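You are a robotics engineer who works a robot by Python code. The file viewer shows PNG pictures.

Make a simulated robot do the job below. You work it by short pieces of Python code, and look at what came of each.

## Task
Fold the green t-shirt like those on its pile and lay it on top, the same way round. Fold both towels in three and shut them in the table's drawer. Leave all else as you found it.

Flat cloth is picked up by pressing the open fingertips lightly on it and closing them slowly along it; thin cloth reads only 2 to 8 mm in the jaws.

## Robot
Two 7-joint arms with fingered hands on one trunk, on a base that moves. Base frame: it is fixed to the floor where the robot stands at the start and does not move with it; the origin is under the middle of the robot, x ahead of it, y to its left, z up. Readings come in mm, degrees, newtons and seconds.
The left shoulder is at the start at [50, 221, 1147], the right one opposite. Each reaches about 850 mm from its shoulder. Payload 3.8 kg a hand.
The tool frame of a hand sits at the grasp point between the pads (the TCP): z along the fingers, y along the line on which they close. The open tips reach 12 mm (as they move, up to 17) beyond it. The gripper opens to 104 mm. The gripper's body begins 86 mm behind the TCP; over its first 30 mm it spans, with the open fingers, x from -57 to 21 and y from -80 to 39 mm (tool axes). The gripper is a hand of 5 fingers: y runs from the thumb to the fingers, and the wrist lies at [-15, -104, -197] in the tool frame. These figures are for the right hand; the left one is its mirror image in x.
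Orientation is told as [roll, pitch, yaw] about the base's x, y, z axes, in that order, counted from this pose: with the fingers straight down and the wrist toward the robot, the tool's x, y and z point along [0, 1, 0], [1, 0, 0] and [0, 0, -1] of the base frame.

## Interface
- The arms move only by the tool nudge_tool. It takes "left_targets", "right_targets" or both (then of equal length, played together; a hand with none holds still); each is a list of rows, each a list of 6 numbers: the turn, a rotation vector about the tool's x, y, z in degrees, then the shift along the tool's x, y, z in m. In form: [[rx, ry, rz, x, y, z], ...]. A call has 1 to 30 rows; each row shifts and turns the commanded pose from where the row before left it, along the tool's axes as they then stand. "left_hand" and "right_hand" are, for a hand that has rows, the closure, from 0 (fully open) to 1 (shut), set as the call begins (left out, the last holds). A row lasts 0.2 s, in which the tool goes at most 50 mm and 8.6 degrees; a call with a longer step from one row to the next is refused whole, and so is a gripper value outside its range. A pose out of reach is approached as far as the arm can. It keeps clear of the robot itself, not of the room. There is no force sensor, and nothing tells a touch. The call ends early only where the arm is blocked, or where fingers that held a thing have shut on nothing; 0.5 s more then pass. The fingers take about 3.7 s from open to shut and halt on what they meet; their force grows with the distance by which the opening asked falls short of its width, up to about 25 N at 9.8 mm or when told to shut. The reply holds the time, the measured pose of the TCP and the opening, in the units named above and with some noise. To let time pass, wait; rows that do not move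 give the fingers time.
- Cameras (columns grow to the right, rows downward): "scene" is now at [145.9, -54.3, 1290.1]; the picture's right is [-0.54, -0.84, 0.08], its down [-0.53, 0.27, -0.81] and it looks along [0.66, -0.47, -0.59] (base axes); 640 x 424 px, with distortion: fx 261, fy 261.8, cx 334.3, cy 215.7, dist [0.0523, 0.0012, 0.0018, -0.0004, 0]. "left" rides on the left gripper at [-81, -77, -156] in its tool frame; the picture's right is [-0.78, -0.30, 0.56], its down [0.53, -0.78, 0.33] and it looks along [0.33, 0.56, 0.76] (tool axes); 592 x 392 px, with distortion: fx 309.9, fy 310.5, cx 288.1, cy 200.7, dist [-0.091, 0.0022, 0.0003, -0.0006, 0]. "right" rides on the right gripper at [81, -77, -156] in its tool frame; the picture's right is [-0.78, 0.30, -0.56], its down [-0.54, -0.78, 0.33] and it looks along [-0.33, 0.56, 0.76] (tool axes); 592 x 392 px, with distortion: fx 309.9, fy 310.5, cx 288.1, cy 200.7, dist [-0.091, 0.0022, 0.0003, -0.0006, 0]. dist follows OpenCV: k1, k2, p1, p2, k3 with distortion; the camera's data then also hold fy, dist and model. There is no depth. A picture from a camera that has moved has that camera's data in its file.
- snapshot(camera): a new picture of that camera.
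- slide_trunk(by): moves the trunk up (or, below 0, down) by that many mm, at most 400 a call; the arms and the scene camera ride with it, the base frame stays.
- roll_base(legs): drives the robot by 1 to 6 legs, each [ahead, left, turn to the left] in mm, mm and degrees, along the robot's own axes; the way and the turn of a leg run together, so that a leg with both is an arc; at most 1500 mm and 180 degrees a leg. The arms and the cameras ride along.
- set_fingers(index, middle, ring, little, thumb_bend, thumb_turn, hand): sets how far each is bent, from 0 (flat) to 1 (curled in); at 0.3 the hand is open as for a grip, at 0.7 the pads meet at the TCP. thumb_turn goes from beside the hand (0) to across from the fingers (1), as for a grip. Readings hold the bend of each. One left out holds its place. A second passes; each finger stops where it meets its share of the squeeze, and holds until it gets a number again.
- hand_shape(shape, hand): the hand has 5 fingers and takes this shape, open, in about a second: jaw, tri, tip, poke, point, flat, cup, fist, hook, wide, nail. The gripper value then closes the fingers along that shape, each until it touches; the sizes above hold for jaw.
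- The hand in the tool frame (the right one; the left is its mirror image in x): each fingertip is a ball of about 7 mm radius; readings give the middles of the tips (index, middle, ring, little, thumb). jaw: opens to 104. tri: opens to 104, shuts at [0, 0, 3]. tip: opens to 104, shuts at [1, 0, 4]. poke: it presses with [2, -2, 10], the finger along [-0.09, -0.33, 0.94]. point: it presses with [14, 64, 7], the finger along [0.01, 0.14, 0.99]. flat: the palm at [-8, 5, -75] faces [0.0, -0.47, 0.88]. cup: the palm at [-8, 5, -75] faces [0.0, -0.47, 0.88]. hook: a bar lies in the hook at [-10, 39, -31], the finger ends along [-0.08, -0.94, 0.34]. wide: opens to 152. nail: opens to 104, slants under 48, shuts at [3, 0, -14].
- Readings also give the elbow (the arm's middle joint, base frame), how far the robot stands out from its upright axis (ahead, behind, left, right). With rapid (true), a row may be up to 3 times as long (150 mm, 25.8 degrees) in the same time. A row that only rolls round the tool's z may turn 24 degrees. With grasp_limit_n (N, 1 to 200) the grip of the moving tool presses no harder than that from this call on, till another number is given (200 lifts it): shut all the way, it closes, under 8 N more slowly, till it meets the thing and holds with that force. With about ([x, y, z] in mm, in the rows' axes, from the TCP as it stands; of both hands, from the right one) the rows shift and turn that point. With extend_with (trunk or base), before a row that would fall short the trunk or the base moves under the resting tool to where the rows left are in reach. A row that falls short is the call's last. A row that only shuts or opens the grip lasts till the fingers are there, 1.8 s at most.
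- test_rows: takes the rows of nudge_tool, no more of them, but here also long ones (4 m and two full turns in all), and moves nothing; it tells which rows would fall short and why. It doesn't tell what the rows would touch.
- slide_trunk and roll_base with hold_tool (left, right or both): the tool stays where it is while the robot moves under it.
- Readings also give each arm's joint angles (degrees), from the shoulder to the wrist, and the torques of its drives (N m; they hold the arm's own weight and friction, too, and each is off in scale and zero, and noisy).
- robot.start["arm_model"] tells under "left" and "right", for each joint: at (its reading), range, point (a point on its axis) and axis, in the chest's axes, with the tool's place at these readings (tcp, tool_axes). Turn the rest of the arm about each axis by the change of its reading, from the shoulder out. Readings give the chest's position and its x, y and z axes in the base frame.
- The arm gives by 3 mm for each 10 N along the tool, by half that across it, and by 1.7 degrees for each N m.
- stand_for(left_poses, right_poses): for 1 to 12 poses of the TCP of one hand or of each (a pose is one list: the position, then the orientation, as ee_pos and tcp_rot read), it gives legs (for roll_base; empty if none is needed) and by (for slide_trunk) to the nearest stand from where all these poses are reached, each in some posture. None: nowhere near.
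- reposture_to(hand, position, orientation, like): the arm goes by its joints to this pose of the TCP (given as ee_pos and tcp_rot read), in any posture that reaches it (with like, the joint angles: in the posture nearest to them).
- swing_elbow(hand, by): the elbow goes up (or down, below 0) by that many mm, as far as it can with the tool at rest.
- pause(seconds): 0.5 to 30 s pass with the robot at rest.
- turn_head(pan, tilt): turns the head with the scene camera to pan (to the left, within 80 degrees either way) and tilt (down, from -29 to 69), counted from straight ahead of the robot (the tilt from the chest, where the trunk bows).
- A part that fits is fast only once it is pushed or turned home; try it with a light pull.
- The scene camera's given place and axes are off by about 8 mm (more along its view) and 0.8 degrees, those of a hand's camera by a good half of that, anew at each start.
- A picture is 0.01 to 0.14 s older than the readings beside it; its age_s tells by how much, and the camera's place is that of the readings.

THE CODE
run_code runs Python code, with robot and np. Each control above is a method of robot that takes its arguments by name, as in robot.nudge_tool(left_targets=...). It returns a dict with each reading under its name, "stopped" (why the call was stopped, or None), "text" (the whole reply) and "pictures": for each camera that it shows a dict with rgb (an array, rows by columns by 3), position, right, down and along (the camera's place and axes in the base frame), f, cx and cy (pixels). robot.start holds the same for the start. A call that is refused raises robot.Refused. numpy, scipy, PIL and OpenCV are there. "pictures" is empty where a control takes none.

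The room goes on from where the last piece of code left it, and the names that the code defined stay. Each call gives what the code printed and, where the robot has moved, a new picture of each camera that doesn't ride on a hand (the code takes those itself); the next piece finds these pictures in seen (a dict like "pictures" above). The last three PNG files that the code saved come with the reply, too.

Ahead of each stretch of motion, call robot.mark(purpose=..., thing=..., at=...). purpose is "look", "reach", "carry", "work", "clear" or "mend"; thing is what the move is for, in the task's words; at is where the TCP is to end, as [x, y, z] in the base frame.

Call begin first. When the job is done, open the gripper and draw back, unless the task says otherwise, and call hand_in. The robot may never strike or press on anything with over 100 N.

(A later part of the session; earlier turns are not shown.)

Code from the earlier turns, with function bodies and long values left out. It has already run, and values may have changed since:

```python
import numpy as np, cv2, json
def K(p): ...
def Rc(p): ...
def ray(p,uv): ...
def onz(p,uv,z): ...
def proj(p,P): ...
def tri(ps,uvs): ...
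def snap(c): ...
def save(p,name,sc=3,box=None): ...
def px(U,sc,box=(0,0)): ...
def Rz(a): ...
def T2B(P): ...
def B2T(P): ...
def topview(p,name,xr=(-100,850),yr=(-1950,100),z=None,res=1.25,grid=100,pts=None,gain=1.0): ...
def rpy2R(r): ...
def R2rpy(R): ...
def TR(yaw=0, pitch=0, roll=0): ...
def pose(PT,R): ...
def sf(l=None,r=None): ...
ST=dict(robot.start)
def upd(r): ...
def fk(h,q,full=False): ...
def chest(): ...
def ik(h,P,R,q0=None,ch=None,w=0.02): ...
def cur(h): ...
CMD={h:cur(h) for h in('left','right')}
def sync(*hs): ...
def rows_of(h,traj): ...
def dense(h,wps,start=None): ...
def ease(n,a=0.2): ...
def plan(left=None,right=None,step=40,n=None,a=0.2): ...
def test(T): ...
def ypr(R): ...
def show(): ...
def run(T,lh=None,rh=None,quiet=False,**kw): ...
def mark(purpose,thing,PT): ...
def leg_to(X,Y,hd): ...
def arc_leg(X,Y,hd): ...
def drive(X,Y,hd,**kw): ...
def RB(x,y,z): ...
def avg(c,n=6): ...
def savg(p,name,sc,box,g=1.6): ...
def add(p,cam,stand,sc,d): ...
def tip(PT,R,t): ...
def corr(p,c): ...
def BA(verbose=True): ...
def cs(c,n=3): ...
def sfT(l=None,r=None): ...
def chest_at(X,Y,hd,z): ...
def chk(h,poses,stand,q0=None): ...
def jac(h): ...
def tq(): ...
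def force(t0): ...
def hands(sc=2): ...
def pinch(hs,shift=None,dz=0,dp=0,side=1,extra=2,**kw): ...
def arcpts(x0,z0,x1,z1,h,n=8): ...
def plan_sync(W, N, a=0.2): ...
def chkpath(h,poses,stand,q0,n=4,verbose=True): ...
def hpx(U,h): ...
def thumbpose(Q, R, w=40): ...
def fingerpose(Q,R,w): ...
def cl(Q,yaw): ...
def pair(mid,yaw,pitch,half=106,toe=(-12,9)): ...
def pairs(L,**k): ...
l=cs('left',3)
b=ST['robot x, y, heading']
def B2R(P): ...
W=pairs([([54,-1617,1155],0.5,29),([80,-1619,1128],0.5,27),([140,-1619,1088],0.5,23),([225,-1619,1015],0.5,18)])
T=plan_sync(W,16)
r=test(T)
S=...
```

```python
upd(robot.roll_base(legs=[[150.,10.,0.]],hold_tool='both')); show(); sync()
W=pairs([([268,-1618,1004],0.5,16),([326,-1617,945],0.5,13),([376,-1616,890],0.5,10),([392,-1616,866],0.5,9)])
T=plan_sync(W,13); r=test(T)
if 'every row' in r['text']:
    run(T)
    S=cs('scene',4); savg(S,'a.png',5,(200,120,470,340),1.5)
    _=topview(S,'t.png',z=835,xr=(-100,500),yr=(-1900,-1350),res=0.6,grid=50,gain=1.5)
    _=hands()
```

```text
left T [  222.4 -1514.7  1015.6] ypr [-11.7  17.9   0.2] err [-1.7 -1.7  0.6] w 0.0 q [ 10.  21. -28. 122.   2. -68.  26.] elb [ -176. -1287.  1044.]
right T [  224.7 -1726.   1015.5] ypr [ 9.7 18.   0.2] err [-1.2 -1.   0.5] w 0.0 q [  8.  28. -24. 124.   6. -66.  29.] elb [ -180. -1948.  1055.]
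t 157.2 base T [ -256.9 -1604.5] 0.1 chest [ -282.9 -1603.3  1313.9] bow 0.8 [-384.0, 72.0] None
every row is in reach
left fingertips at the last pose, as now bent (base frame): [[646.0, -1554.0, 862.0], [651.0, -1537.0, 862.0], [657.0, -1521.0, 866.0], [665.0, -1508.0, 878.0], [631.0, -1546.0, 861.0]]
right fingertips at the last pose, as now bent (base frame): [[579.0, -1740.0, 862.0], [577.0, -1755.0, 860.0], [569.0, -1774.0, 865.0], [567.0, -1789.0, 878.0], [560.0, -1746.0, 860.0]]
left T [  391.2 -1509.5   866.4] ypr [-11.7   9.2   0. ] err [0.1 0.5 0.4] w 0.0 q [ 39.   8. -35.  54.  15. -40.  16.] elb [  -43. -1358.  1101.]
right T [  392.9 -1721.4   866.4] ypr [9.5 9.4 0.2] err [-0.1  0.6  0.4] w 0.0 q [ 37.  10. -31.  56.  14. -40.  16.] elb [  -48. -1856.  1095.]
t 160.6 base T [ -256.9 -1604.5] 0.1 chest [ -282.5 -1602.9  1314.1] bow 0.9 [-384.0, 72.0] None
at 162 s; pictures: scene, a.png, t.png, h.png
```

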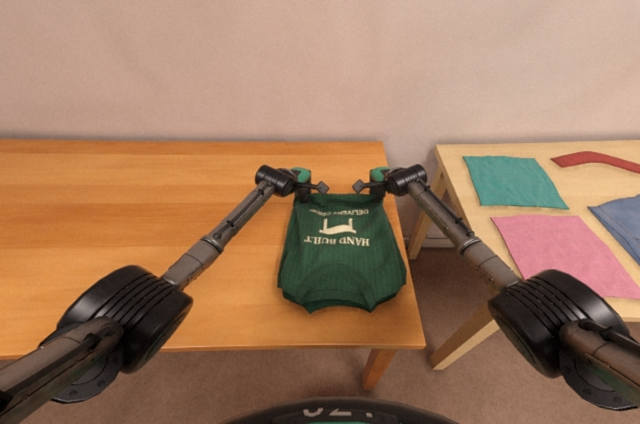

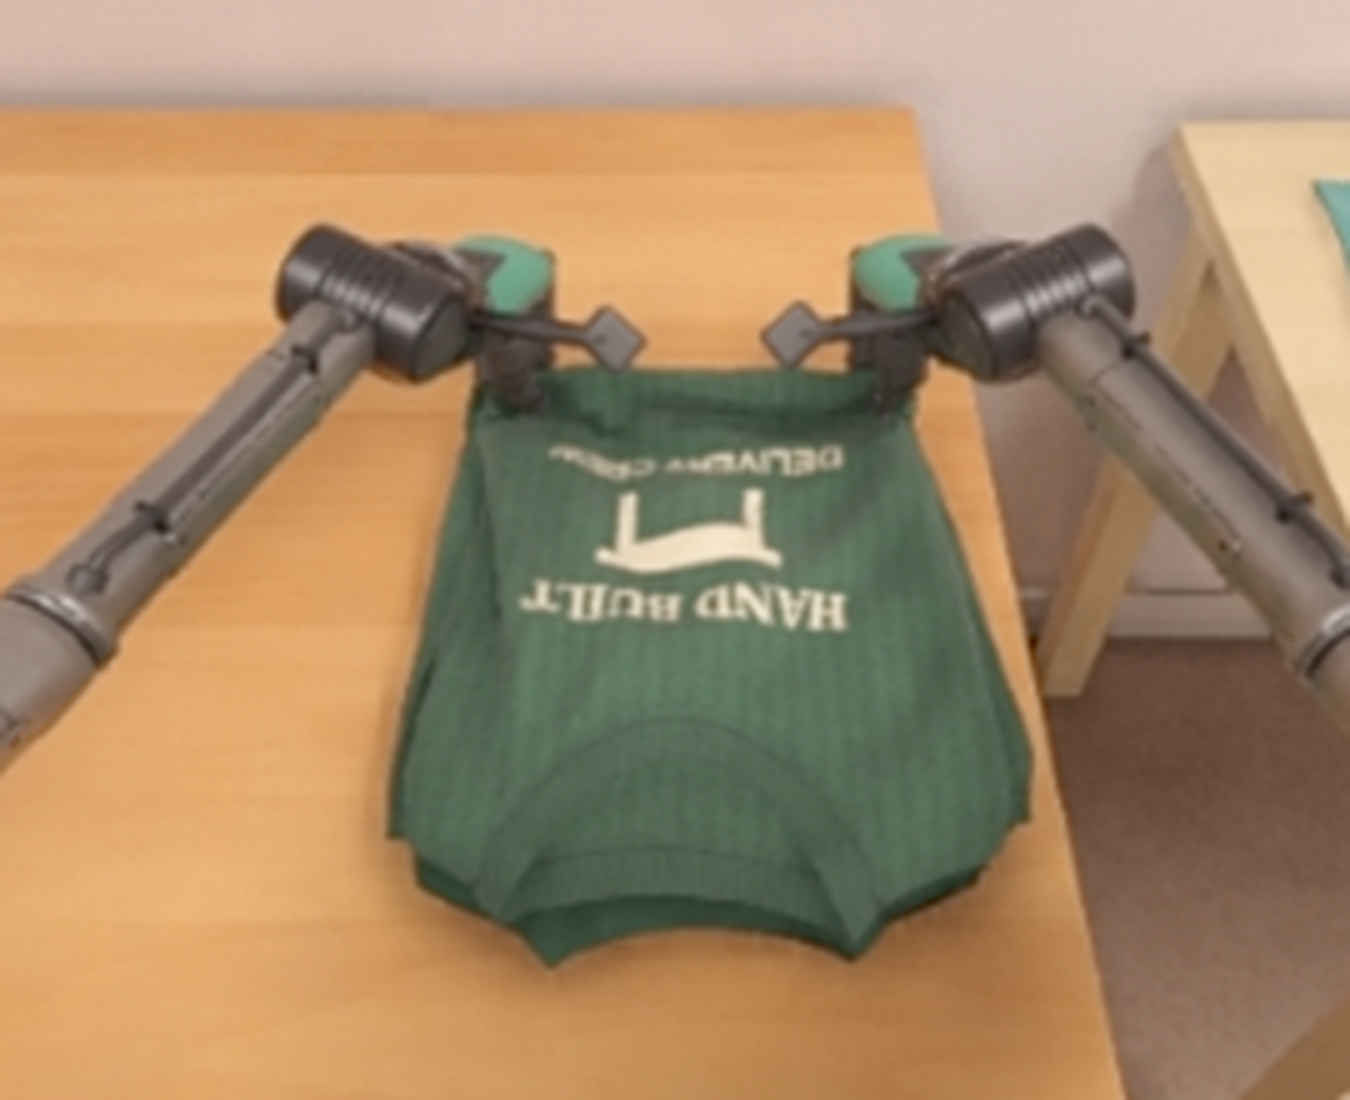

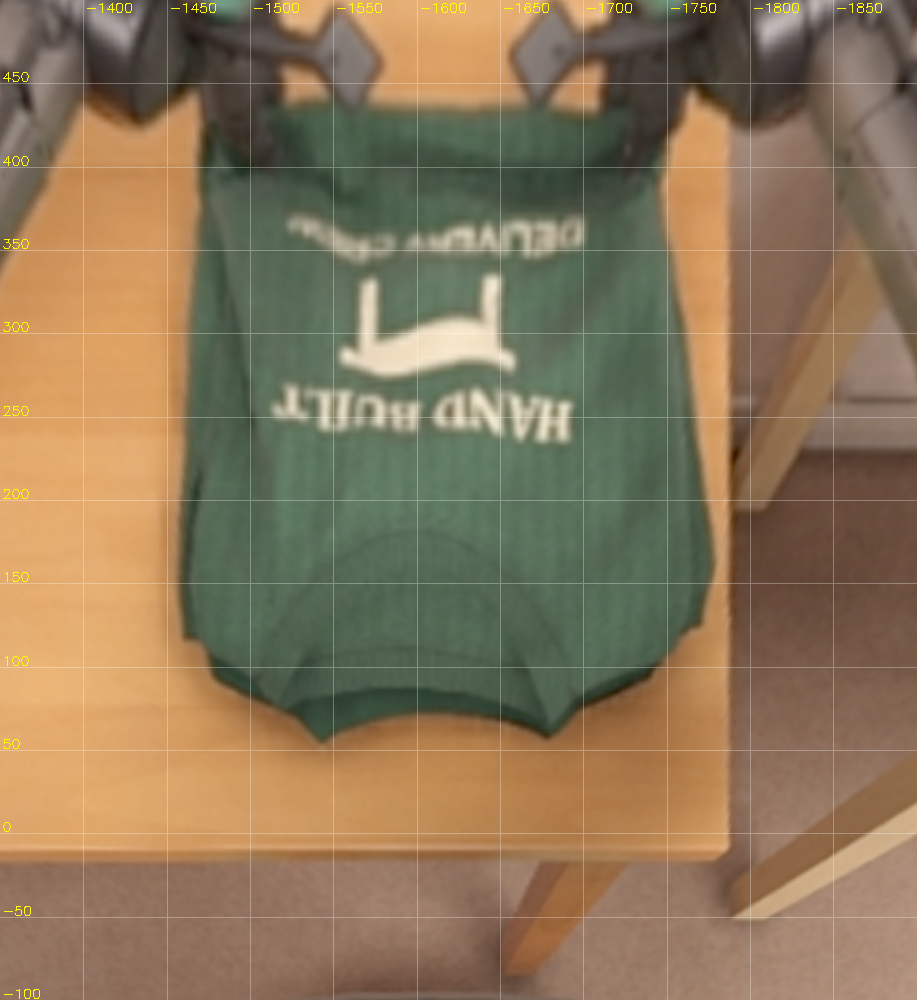

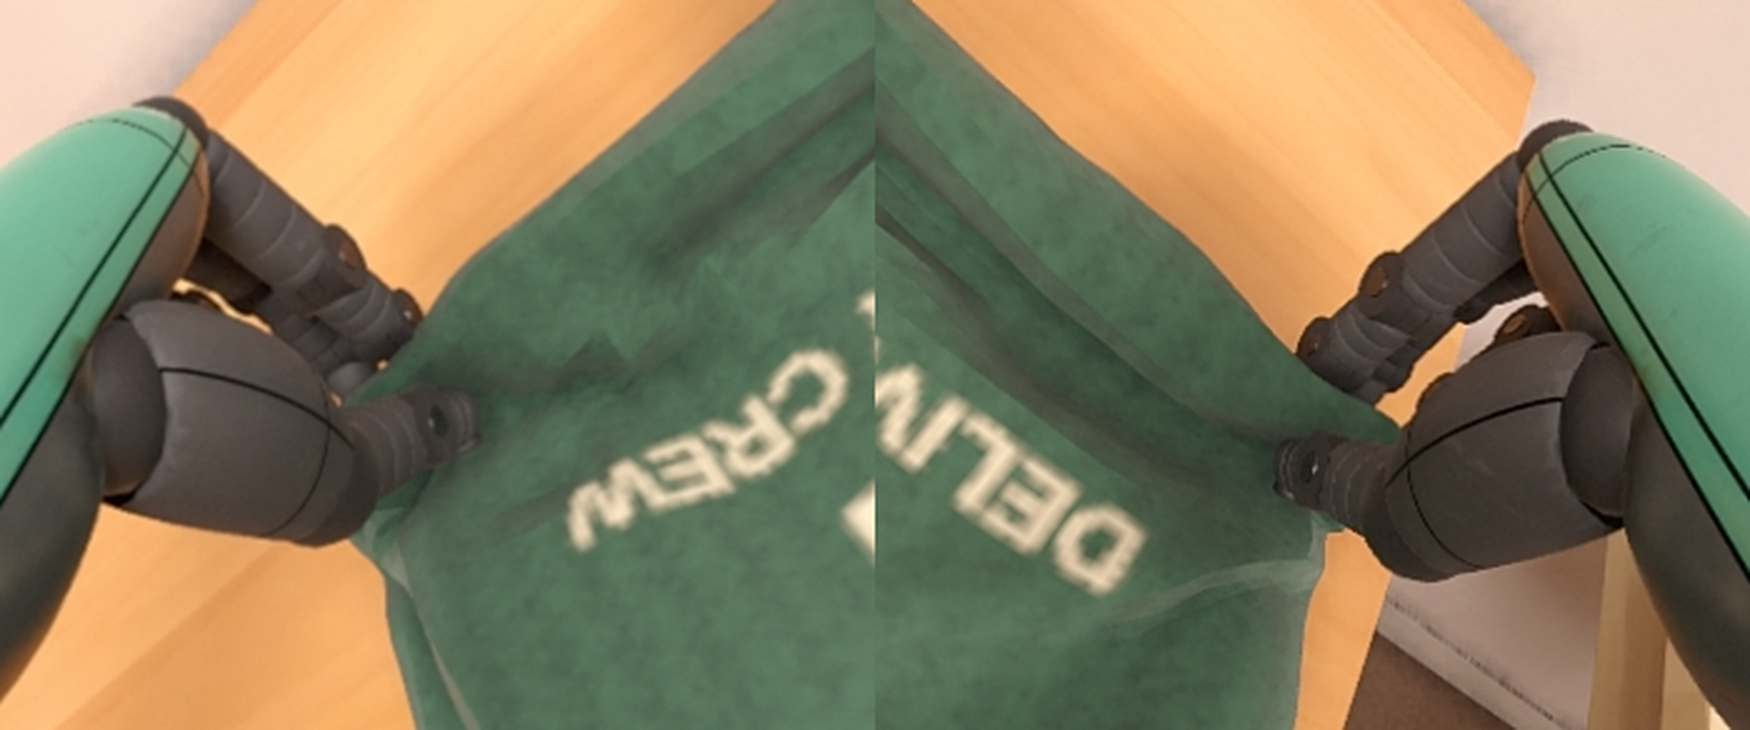

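```python
show(); sync()
mark('clear','the green t-shirt',[410,-1721,930])
W=pairs([([392,-1616,853],0.5,6)],half=108)
run(plan_sync(W,2,a=0),quiet=True)
T={h:[(CMD[h][0]+[15*(i+1)/7,0,4*(i+1)/7],TR(ypr(CMD[h][1])[0],6)) for i in range(7)] for h in('left','right')}
for h in T:
    P,R=T[h][-1]; T[h]+=[(P+[2,0,12],R),(P+[2,0,35],R),(P+[-5,0,62],R),(P+[-15,0,78],R)]
r=test(T)
run(T,lh=0.6,rh=0.6)
S=cs('scene',4); savg(S,'a.png',5,(200,120,470,340),1.5)
_=topview(S,'t.png',z=835,xr=(-100,500),yr=(-1900,-1350),res=0.6,grid=50,gain=1.5)
_=hands()
```

```text
left T [  391.2 -1509.5   866.4] ypr [-11.7   9.2   0. ] err [0.1 0.5 0.4] w 0.0 q [ 39.   8. -35.  54.  15. -40.  16.] elb [  -43. -1358.  1101.]
right T [  392.9 -1721.4   866.4] ypr [9.5 9.4 0.2] err [-0.1  0.6  0.4] w 0.0 q [ 37.  10. -31.  56.  14. -40.  16.] elb [  -48. -1856.  1095.]
t 160.6 base T [ -256.9 -1604.5] 0.1 chest [ -282.5 -1602.9  1314.1] bow 0.9 [-384.0, 72.0] None
every row is in reach
left fingertips at the last pose, as now bent (base frame): [[646.0, -1552.0, 929.0], [651.0, -1536.0, 930.0], [657.0, -1519.0, 934.0], [665.0, -1507.0, 946.0], [631.0, -1545.0, 930.0]]
right fingertips at the last pose, as now bent (base frame): [[579.0, -1743.0, 930.0], [577.0, -1758.0, 928.0], [569.0, -1776.0, 934.0], [568.0, -1792.0, 946.0], [560.0, -1748.0, 929.0]]
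left T [  391.  -1508.7   934.1] ypr [-11.2   5.9   0.3] err [-0.  -0.7 -0.9] w 43.7 q [ 42.  10. -33.  64.  17. -54.  16.] elb [  -33. -1348.  1111.]
right T [  393.8 -1724.2   934.3] ypr [ 9.5  5.8 -0.2] err [ 0.9 -0.2 -0.7] w 42.6 q [ 40.  12. -30.  65.  17. -55.  14.] elb [  -37. -1866.  1108.]
t 165.3 base T [ -256.9 -1604.5] 0.1 chest [ -282.4 -1602.8  1314.2] bow 0.9 [-384.0, 72.0] None
at 165 s; pictures: scene, a.png, t.png, h.png
```

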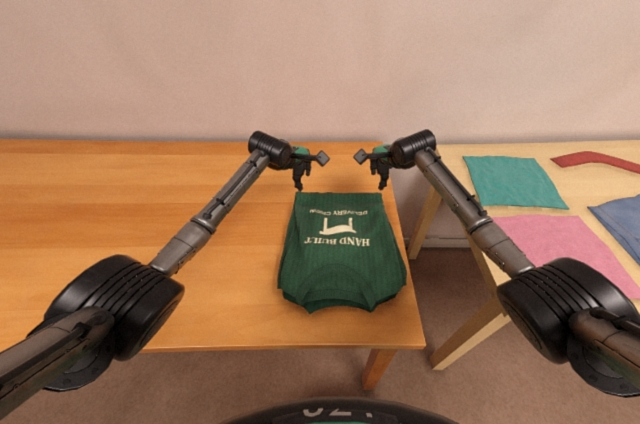

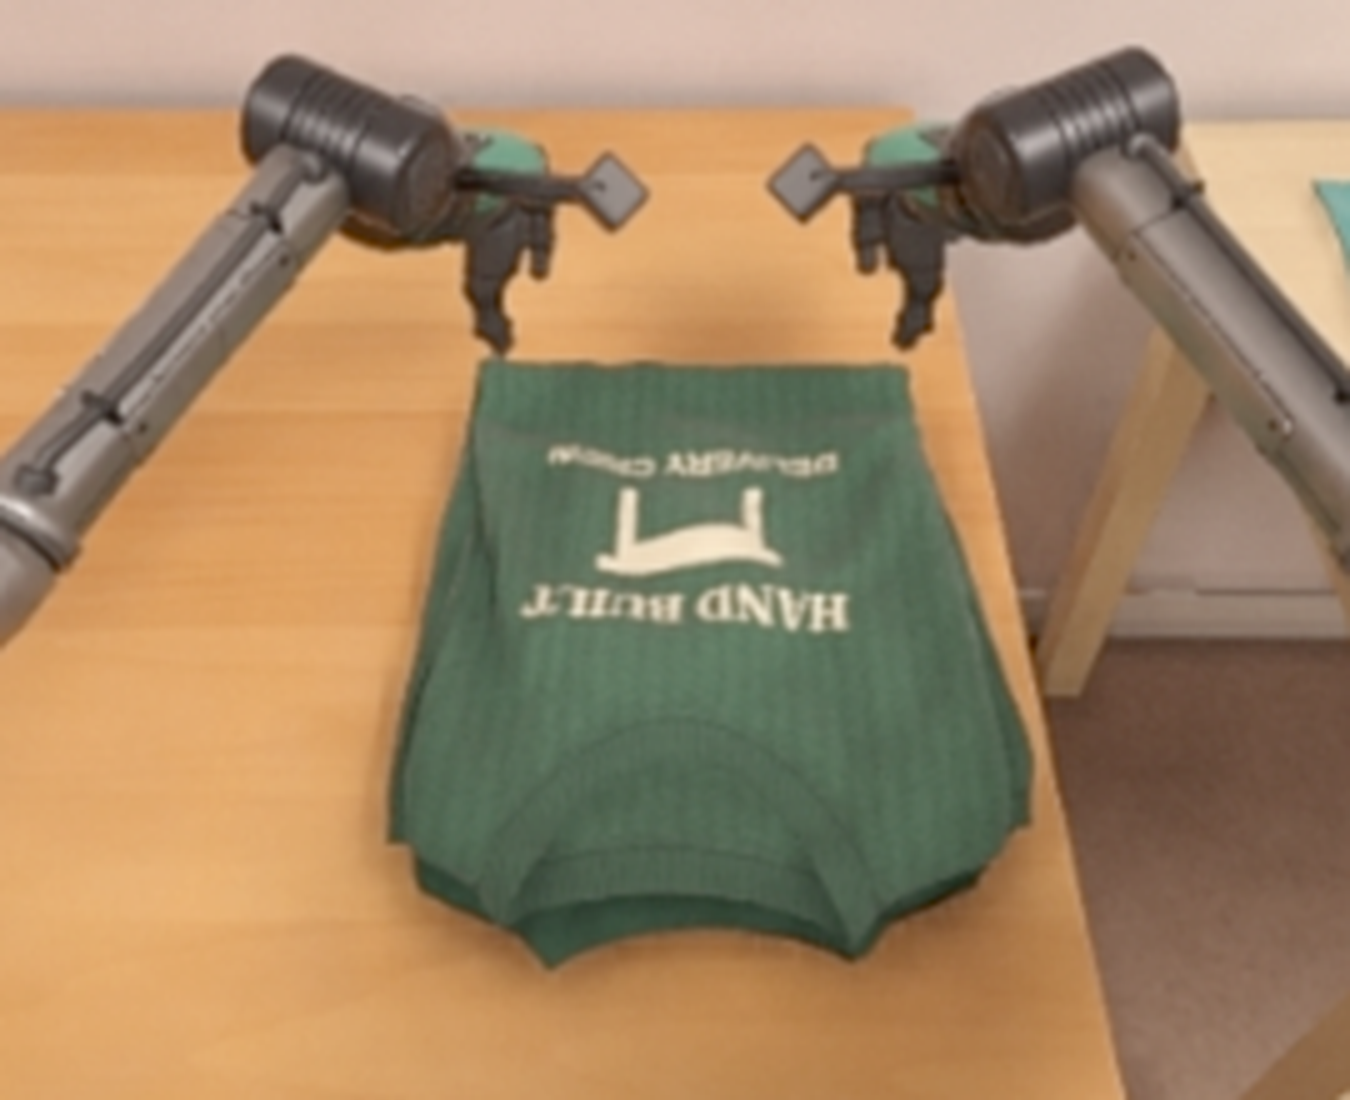

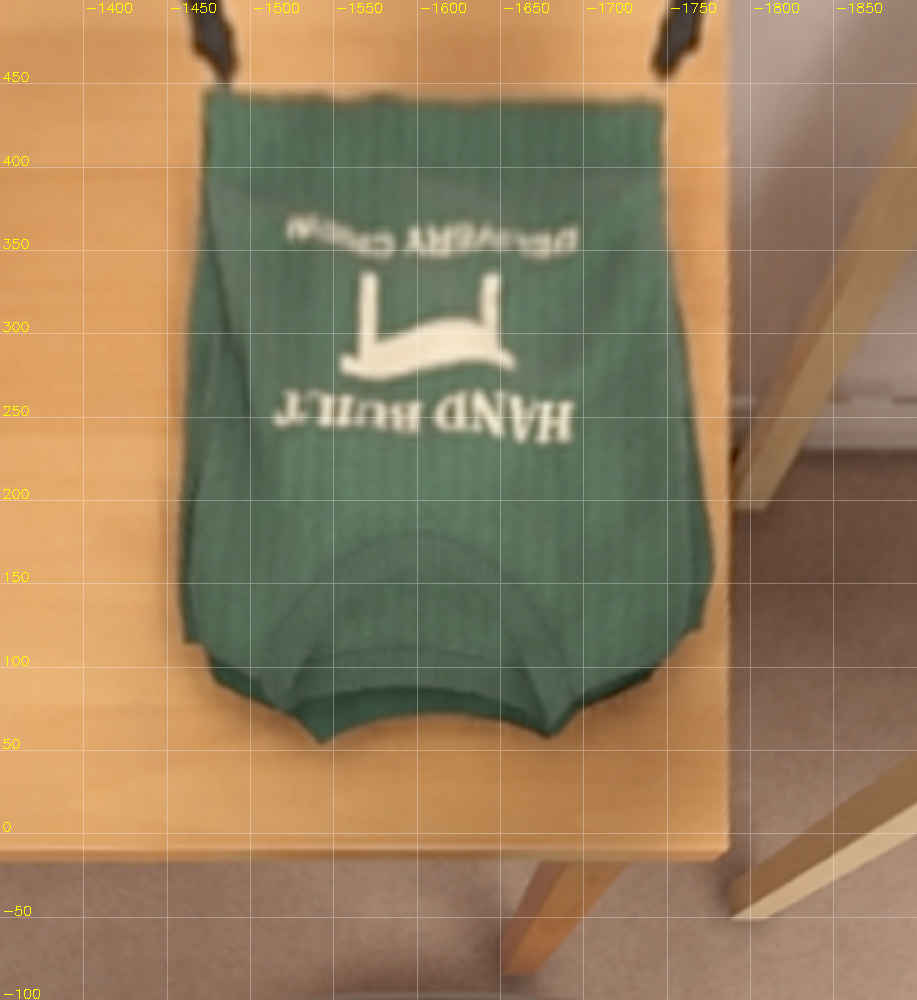

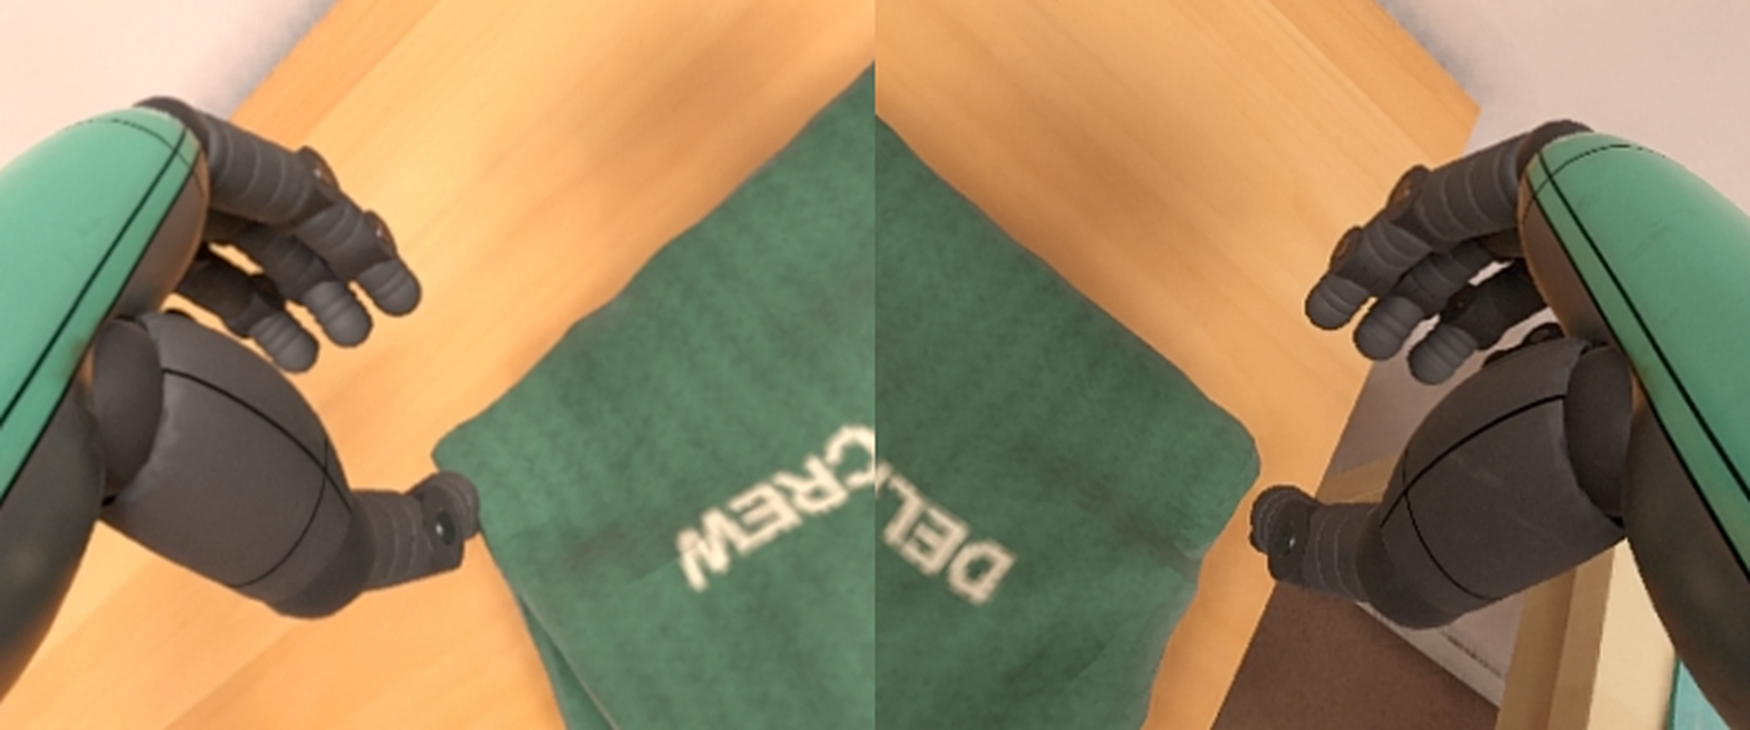

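```python
l=cs('left',3); r=cs('right',3)
def spx(U): return px(U,5,(200,120))
def T3(ps,uvs):
    X,e=tri(ps,uvs); return B2T(X),e
print('W',T3([S,l],[spx([551,456]),hpx([685,563],'left')]))
print('D',T3([S,r],[spx([834,465]),hpx([1003,580],'right')]))
print('BL',T3([S,l],[spx([481,362]),hpx([433,452],'left')]))
print('BR',T3([S,r],[spx([907,370]),hpx([1255,445],'right')]))
SP=S
savg(l,'l.png',2,None,1.3); savg(r,'r.png',2,None,1.3)
```

```text
W (array([  339.8, -1526.9,   860. ]), [0.1, 0.1])
D (array([  338.4, -1694.3,   853.1]), [2.5, 2.5])
BL (array([  415.1, -1479.1,   862.9]), [0.2, 0.2])
BR (array([  423.1, -1745.3,   846.6]), [0.5, 0.5])
at 165 s; pictures: l.png, r.png
```

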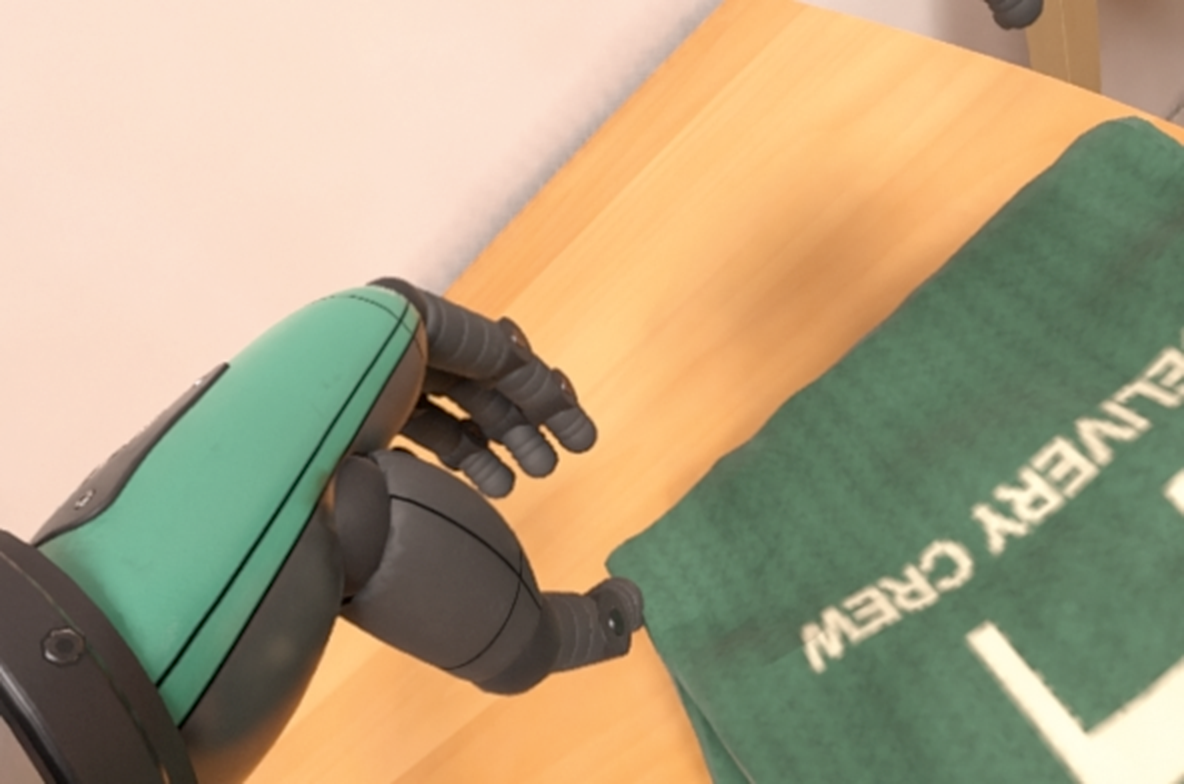

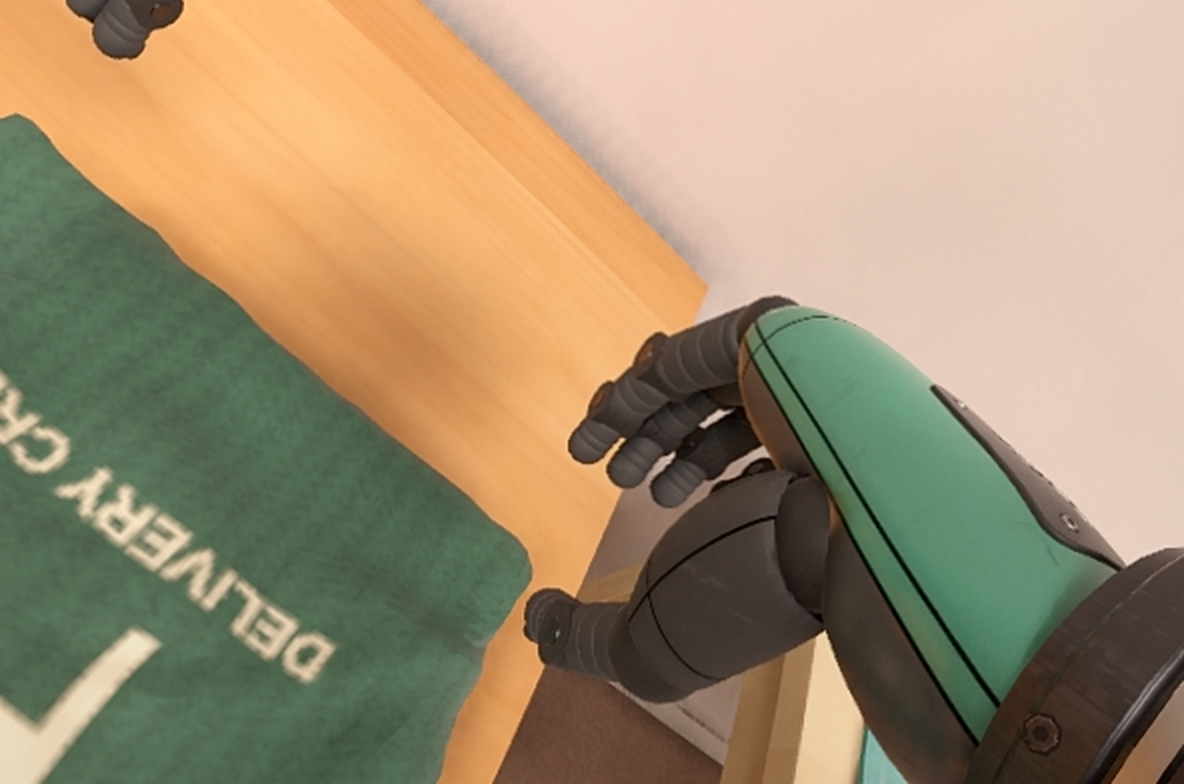

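```python
sync()
mark('clear','the green t-shirt',[130,-1880,960])
T=plan(left=[([130,-1330,960],TR(-12,8))],right=[([130,-1880,960],TR(12,8))],step=42); r=test(T); run(T)
l=cs('left',3); r=cs('right',3); savg(l,'l.png',2,None,1.3); savg(r,'r.png',2,None,1.3)
```

```text
every row is in reach
left fingertips at the last pose, as now bent (base frame): [[476.0, -1309.0, 960.0], [484.0, -1295.0, 960.0], [492.0, -1281.0, 964.0], [502.0, -1267.0, 976.0], [430.0, -1275.0, 953.0]]
right fingertips at the last pose, as now bent (base frame): [[303.0, -1808.0, 960.0], [301.0, -1825.0, 960.0], [299.0, -1842.0, 964.0], [297.0, -1857.0, 976.0], [246.0, -1808.0, 954.0]]
left T [  131.1 -1329.5   960.1] ypr [-12.    7.9  -0.2] err [1.1 0.5 0.1] w 43.7 q [-24.  55.   3. 130.  33. -49.  24.] elb [ -289. -1142.  1151.]
right T [  129.5 -1880.6   960.4] ypr [12.   7.8 -0.1] err [-0.5 -0.6  0.4] w 42.6 q [-27.  52.   6. 130.  34. -51.  20.] elb [ -297. -2055.  1141.]
t 168.0 base T [ -256.9 -1604.5] 0.1 chest [ -282.2 -1602.8  1314.3] bow 0.9 [-384.0, 72.0] None
at 168 s; pictures: scene, l.png, r.png
```

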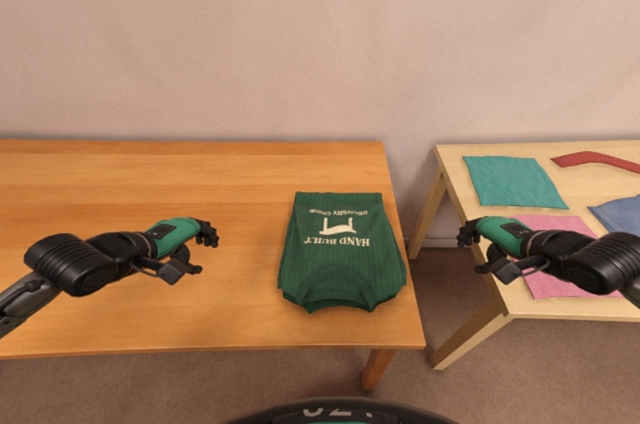

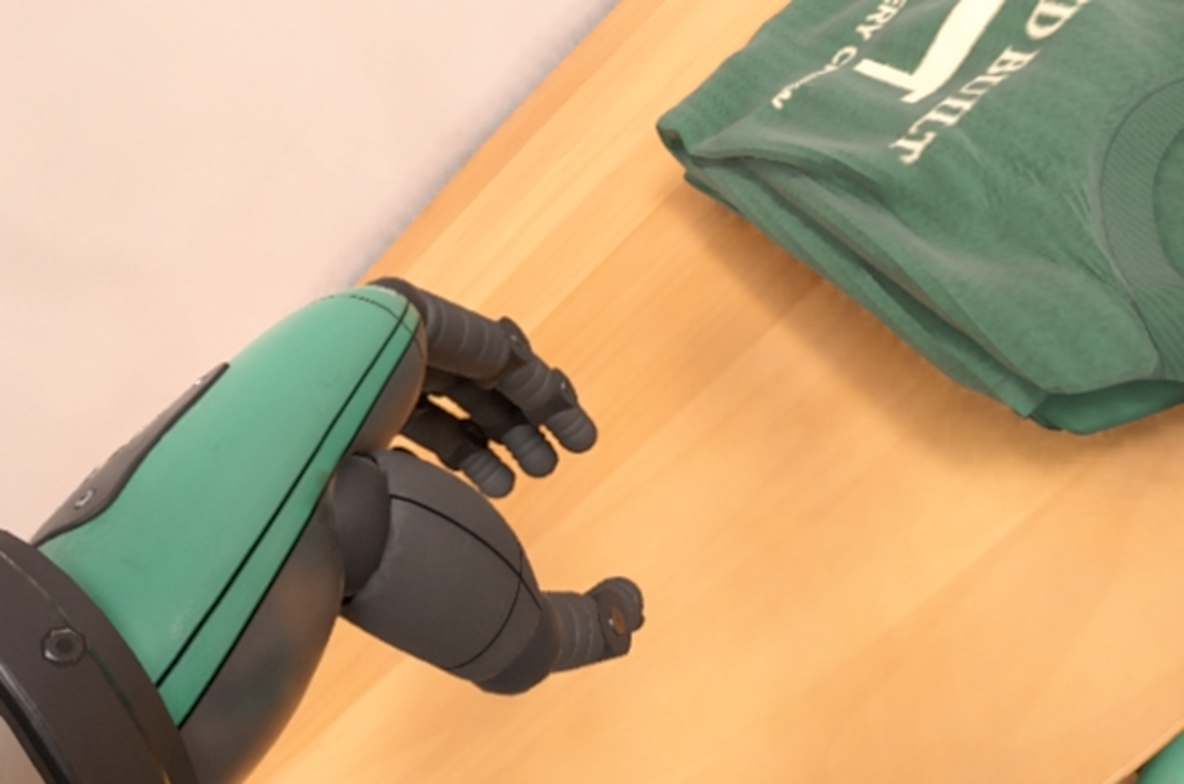

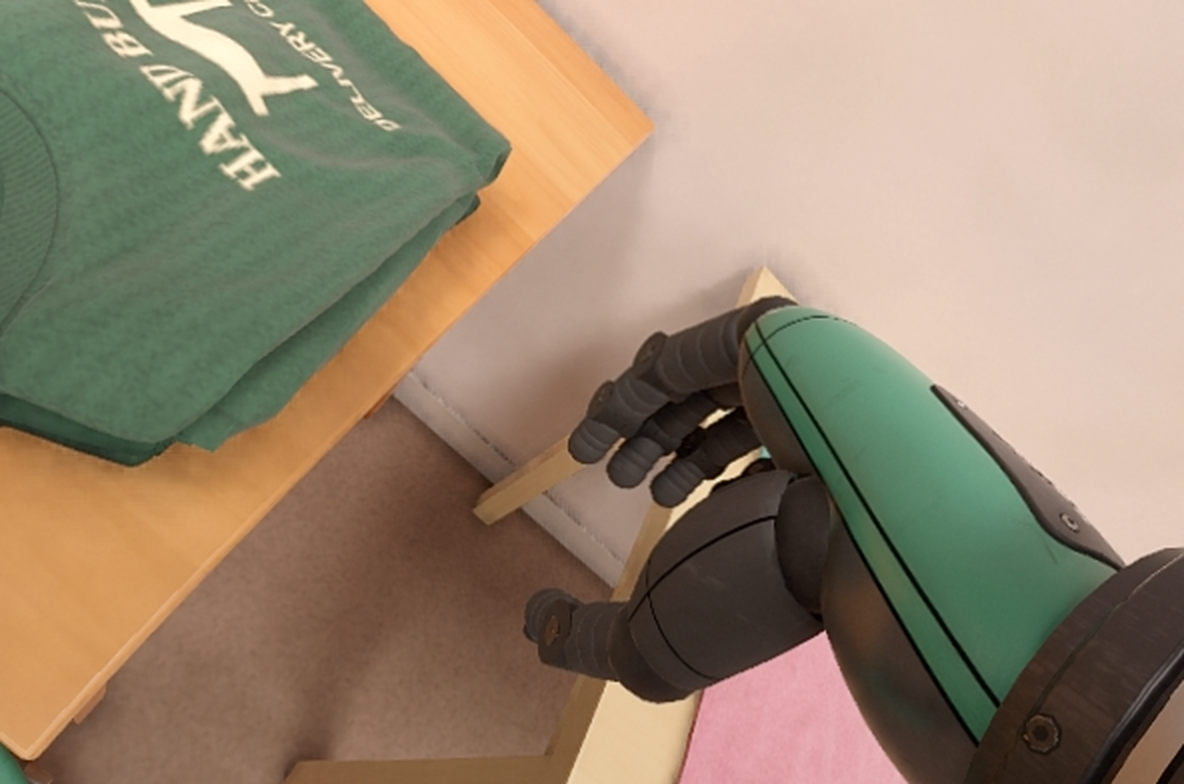

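```python
def p2(U): return px(U,2)
print('hemL',T3([SP,l],[spx([388,841]),p2([1029,417])]))
print('hemR',T3([SP,r],[spx([1030,824]),p2([214,451])]))
print('T',T3([SP,l],[spx([524,612]),p2([908,162])]))
print('H',T3([SP,r],[spx([846,628]),p2([252,188])]))
print('table L',T3([SP,l],[spx([599,562]),p2([906,98])]))
print('table R',T3([SP,r],[spx([780,561]),p2([266,114])]))
_=topview(l,'l.png',z=835,xr=(30,460),yr=(-1700,-1400),res=0.5,grid=50,gain=1.3)
_=topview(r,'r.png',z=835,xr=(30,460),yr=(-1830,-1530),res=0.5,grid=50,gain=1.3)
```

```text
hemL (array([  107.5, -1464. ,   848.6]), [1.1, 1.1])
hemR (array([  124. , -1770.3,   834.8]), [0.7, 0.7])
T (array([  221.9, -1521.3,   871.6]), [0.1, 0.1])
H (array([  222.9, -1688.7,   857.6]), [1.7, 1.7])
table L (array([  260.8, -1557.8,   863.6]), [0.7, 0.7])
table R (array([  264.6, -1656.4,   860.2]), [1.5, 1.5])
at 168 s; pictures: l.png, r.png
```

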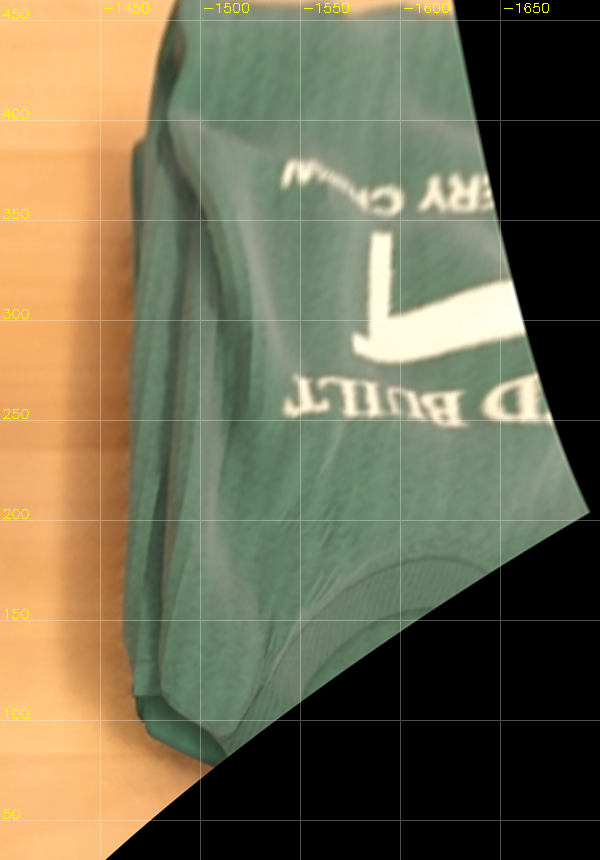

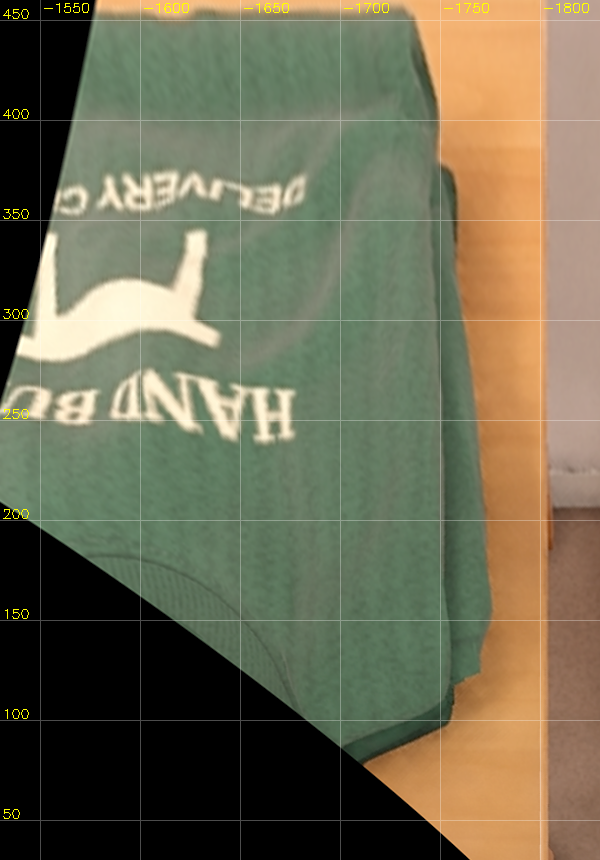

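```python
sync()
mark('work','the green t-shirt',[180,-1761,834])
Rl,Rr=TR(4,0),TR(-4,0)
T=plan_sync({'left':[([170,-1400,870],Rl),([178,-1432,836],Rl),([178,-1445,834],Rl)],'right':[([172,-1830,870],Rr),([180,-1803,836],Rr),([180,-1790,834],Rr)]},8); run(T,lh=0.33,rh=0.33,quiet=True)
T=plan_sync({'left':[([178,-1473,834],Rl)],'right':[([180,-1760,834],Rr)]},5); run(T)
_=hands()
T=plan_sync({'left':[([178,-1450,838],Rl),([165,-1410,890],TR(0,3)),([140,-1340,960],TR(-6,6))],'right':[([180,-1783,838],Rr),([166,-1815,890],TR(0,3)),([140,-1870,960],TR(6,6))]},9); run(T,quiet=True)
S=cs('scene',4); savg(S,'a.png',5,(200,120,470,340),1.5)
_=topview(S,'t.png',z=845,xr=(-100,500),yr=(-1900,-1350),res=0.6,grid=50,gain=1.5)
```

```text
left T [  177.9 -1472.2   833.6] ypr [3.8 0.1 0.1] err [-0.1  0.8 -0.4] w 71.1 q [  2.  20. -30. 103.  -5. -65.  40.] elb [ -210. -1297.  1035.]
right T [  180.8 -1760.    834. ] ypr [-3.8  0.1  0.3] err [ 0.8 -0.   0. ] w 68.8 q [ -0.  21. -25. 104.  -2. -63.  37.] elb [ -218. -1917.  1037.]
t 172.9 base T [ -256.8 -1604.5] 0.1 chest [ -282.2 -1602.8  1314.3] bow 0.9 [-384.0, 72.0] None
at 176 s; pictures: scene, h.png, a.png, t.png
```

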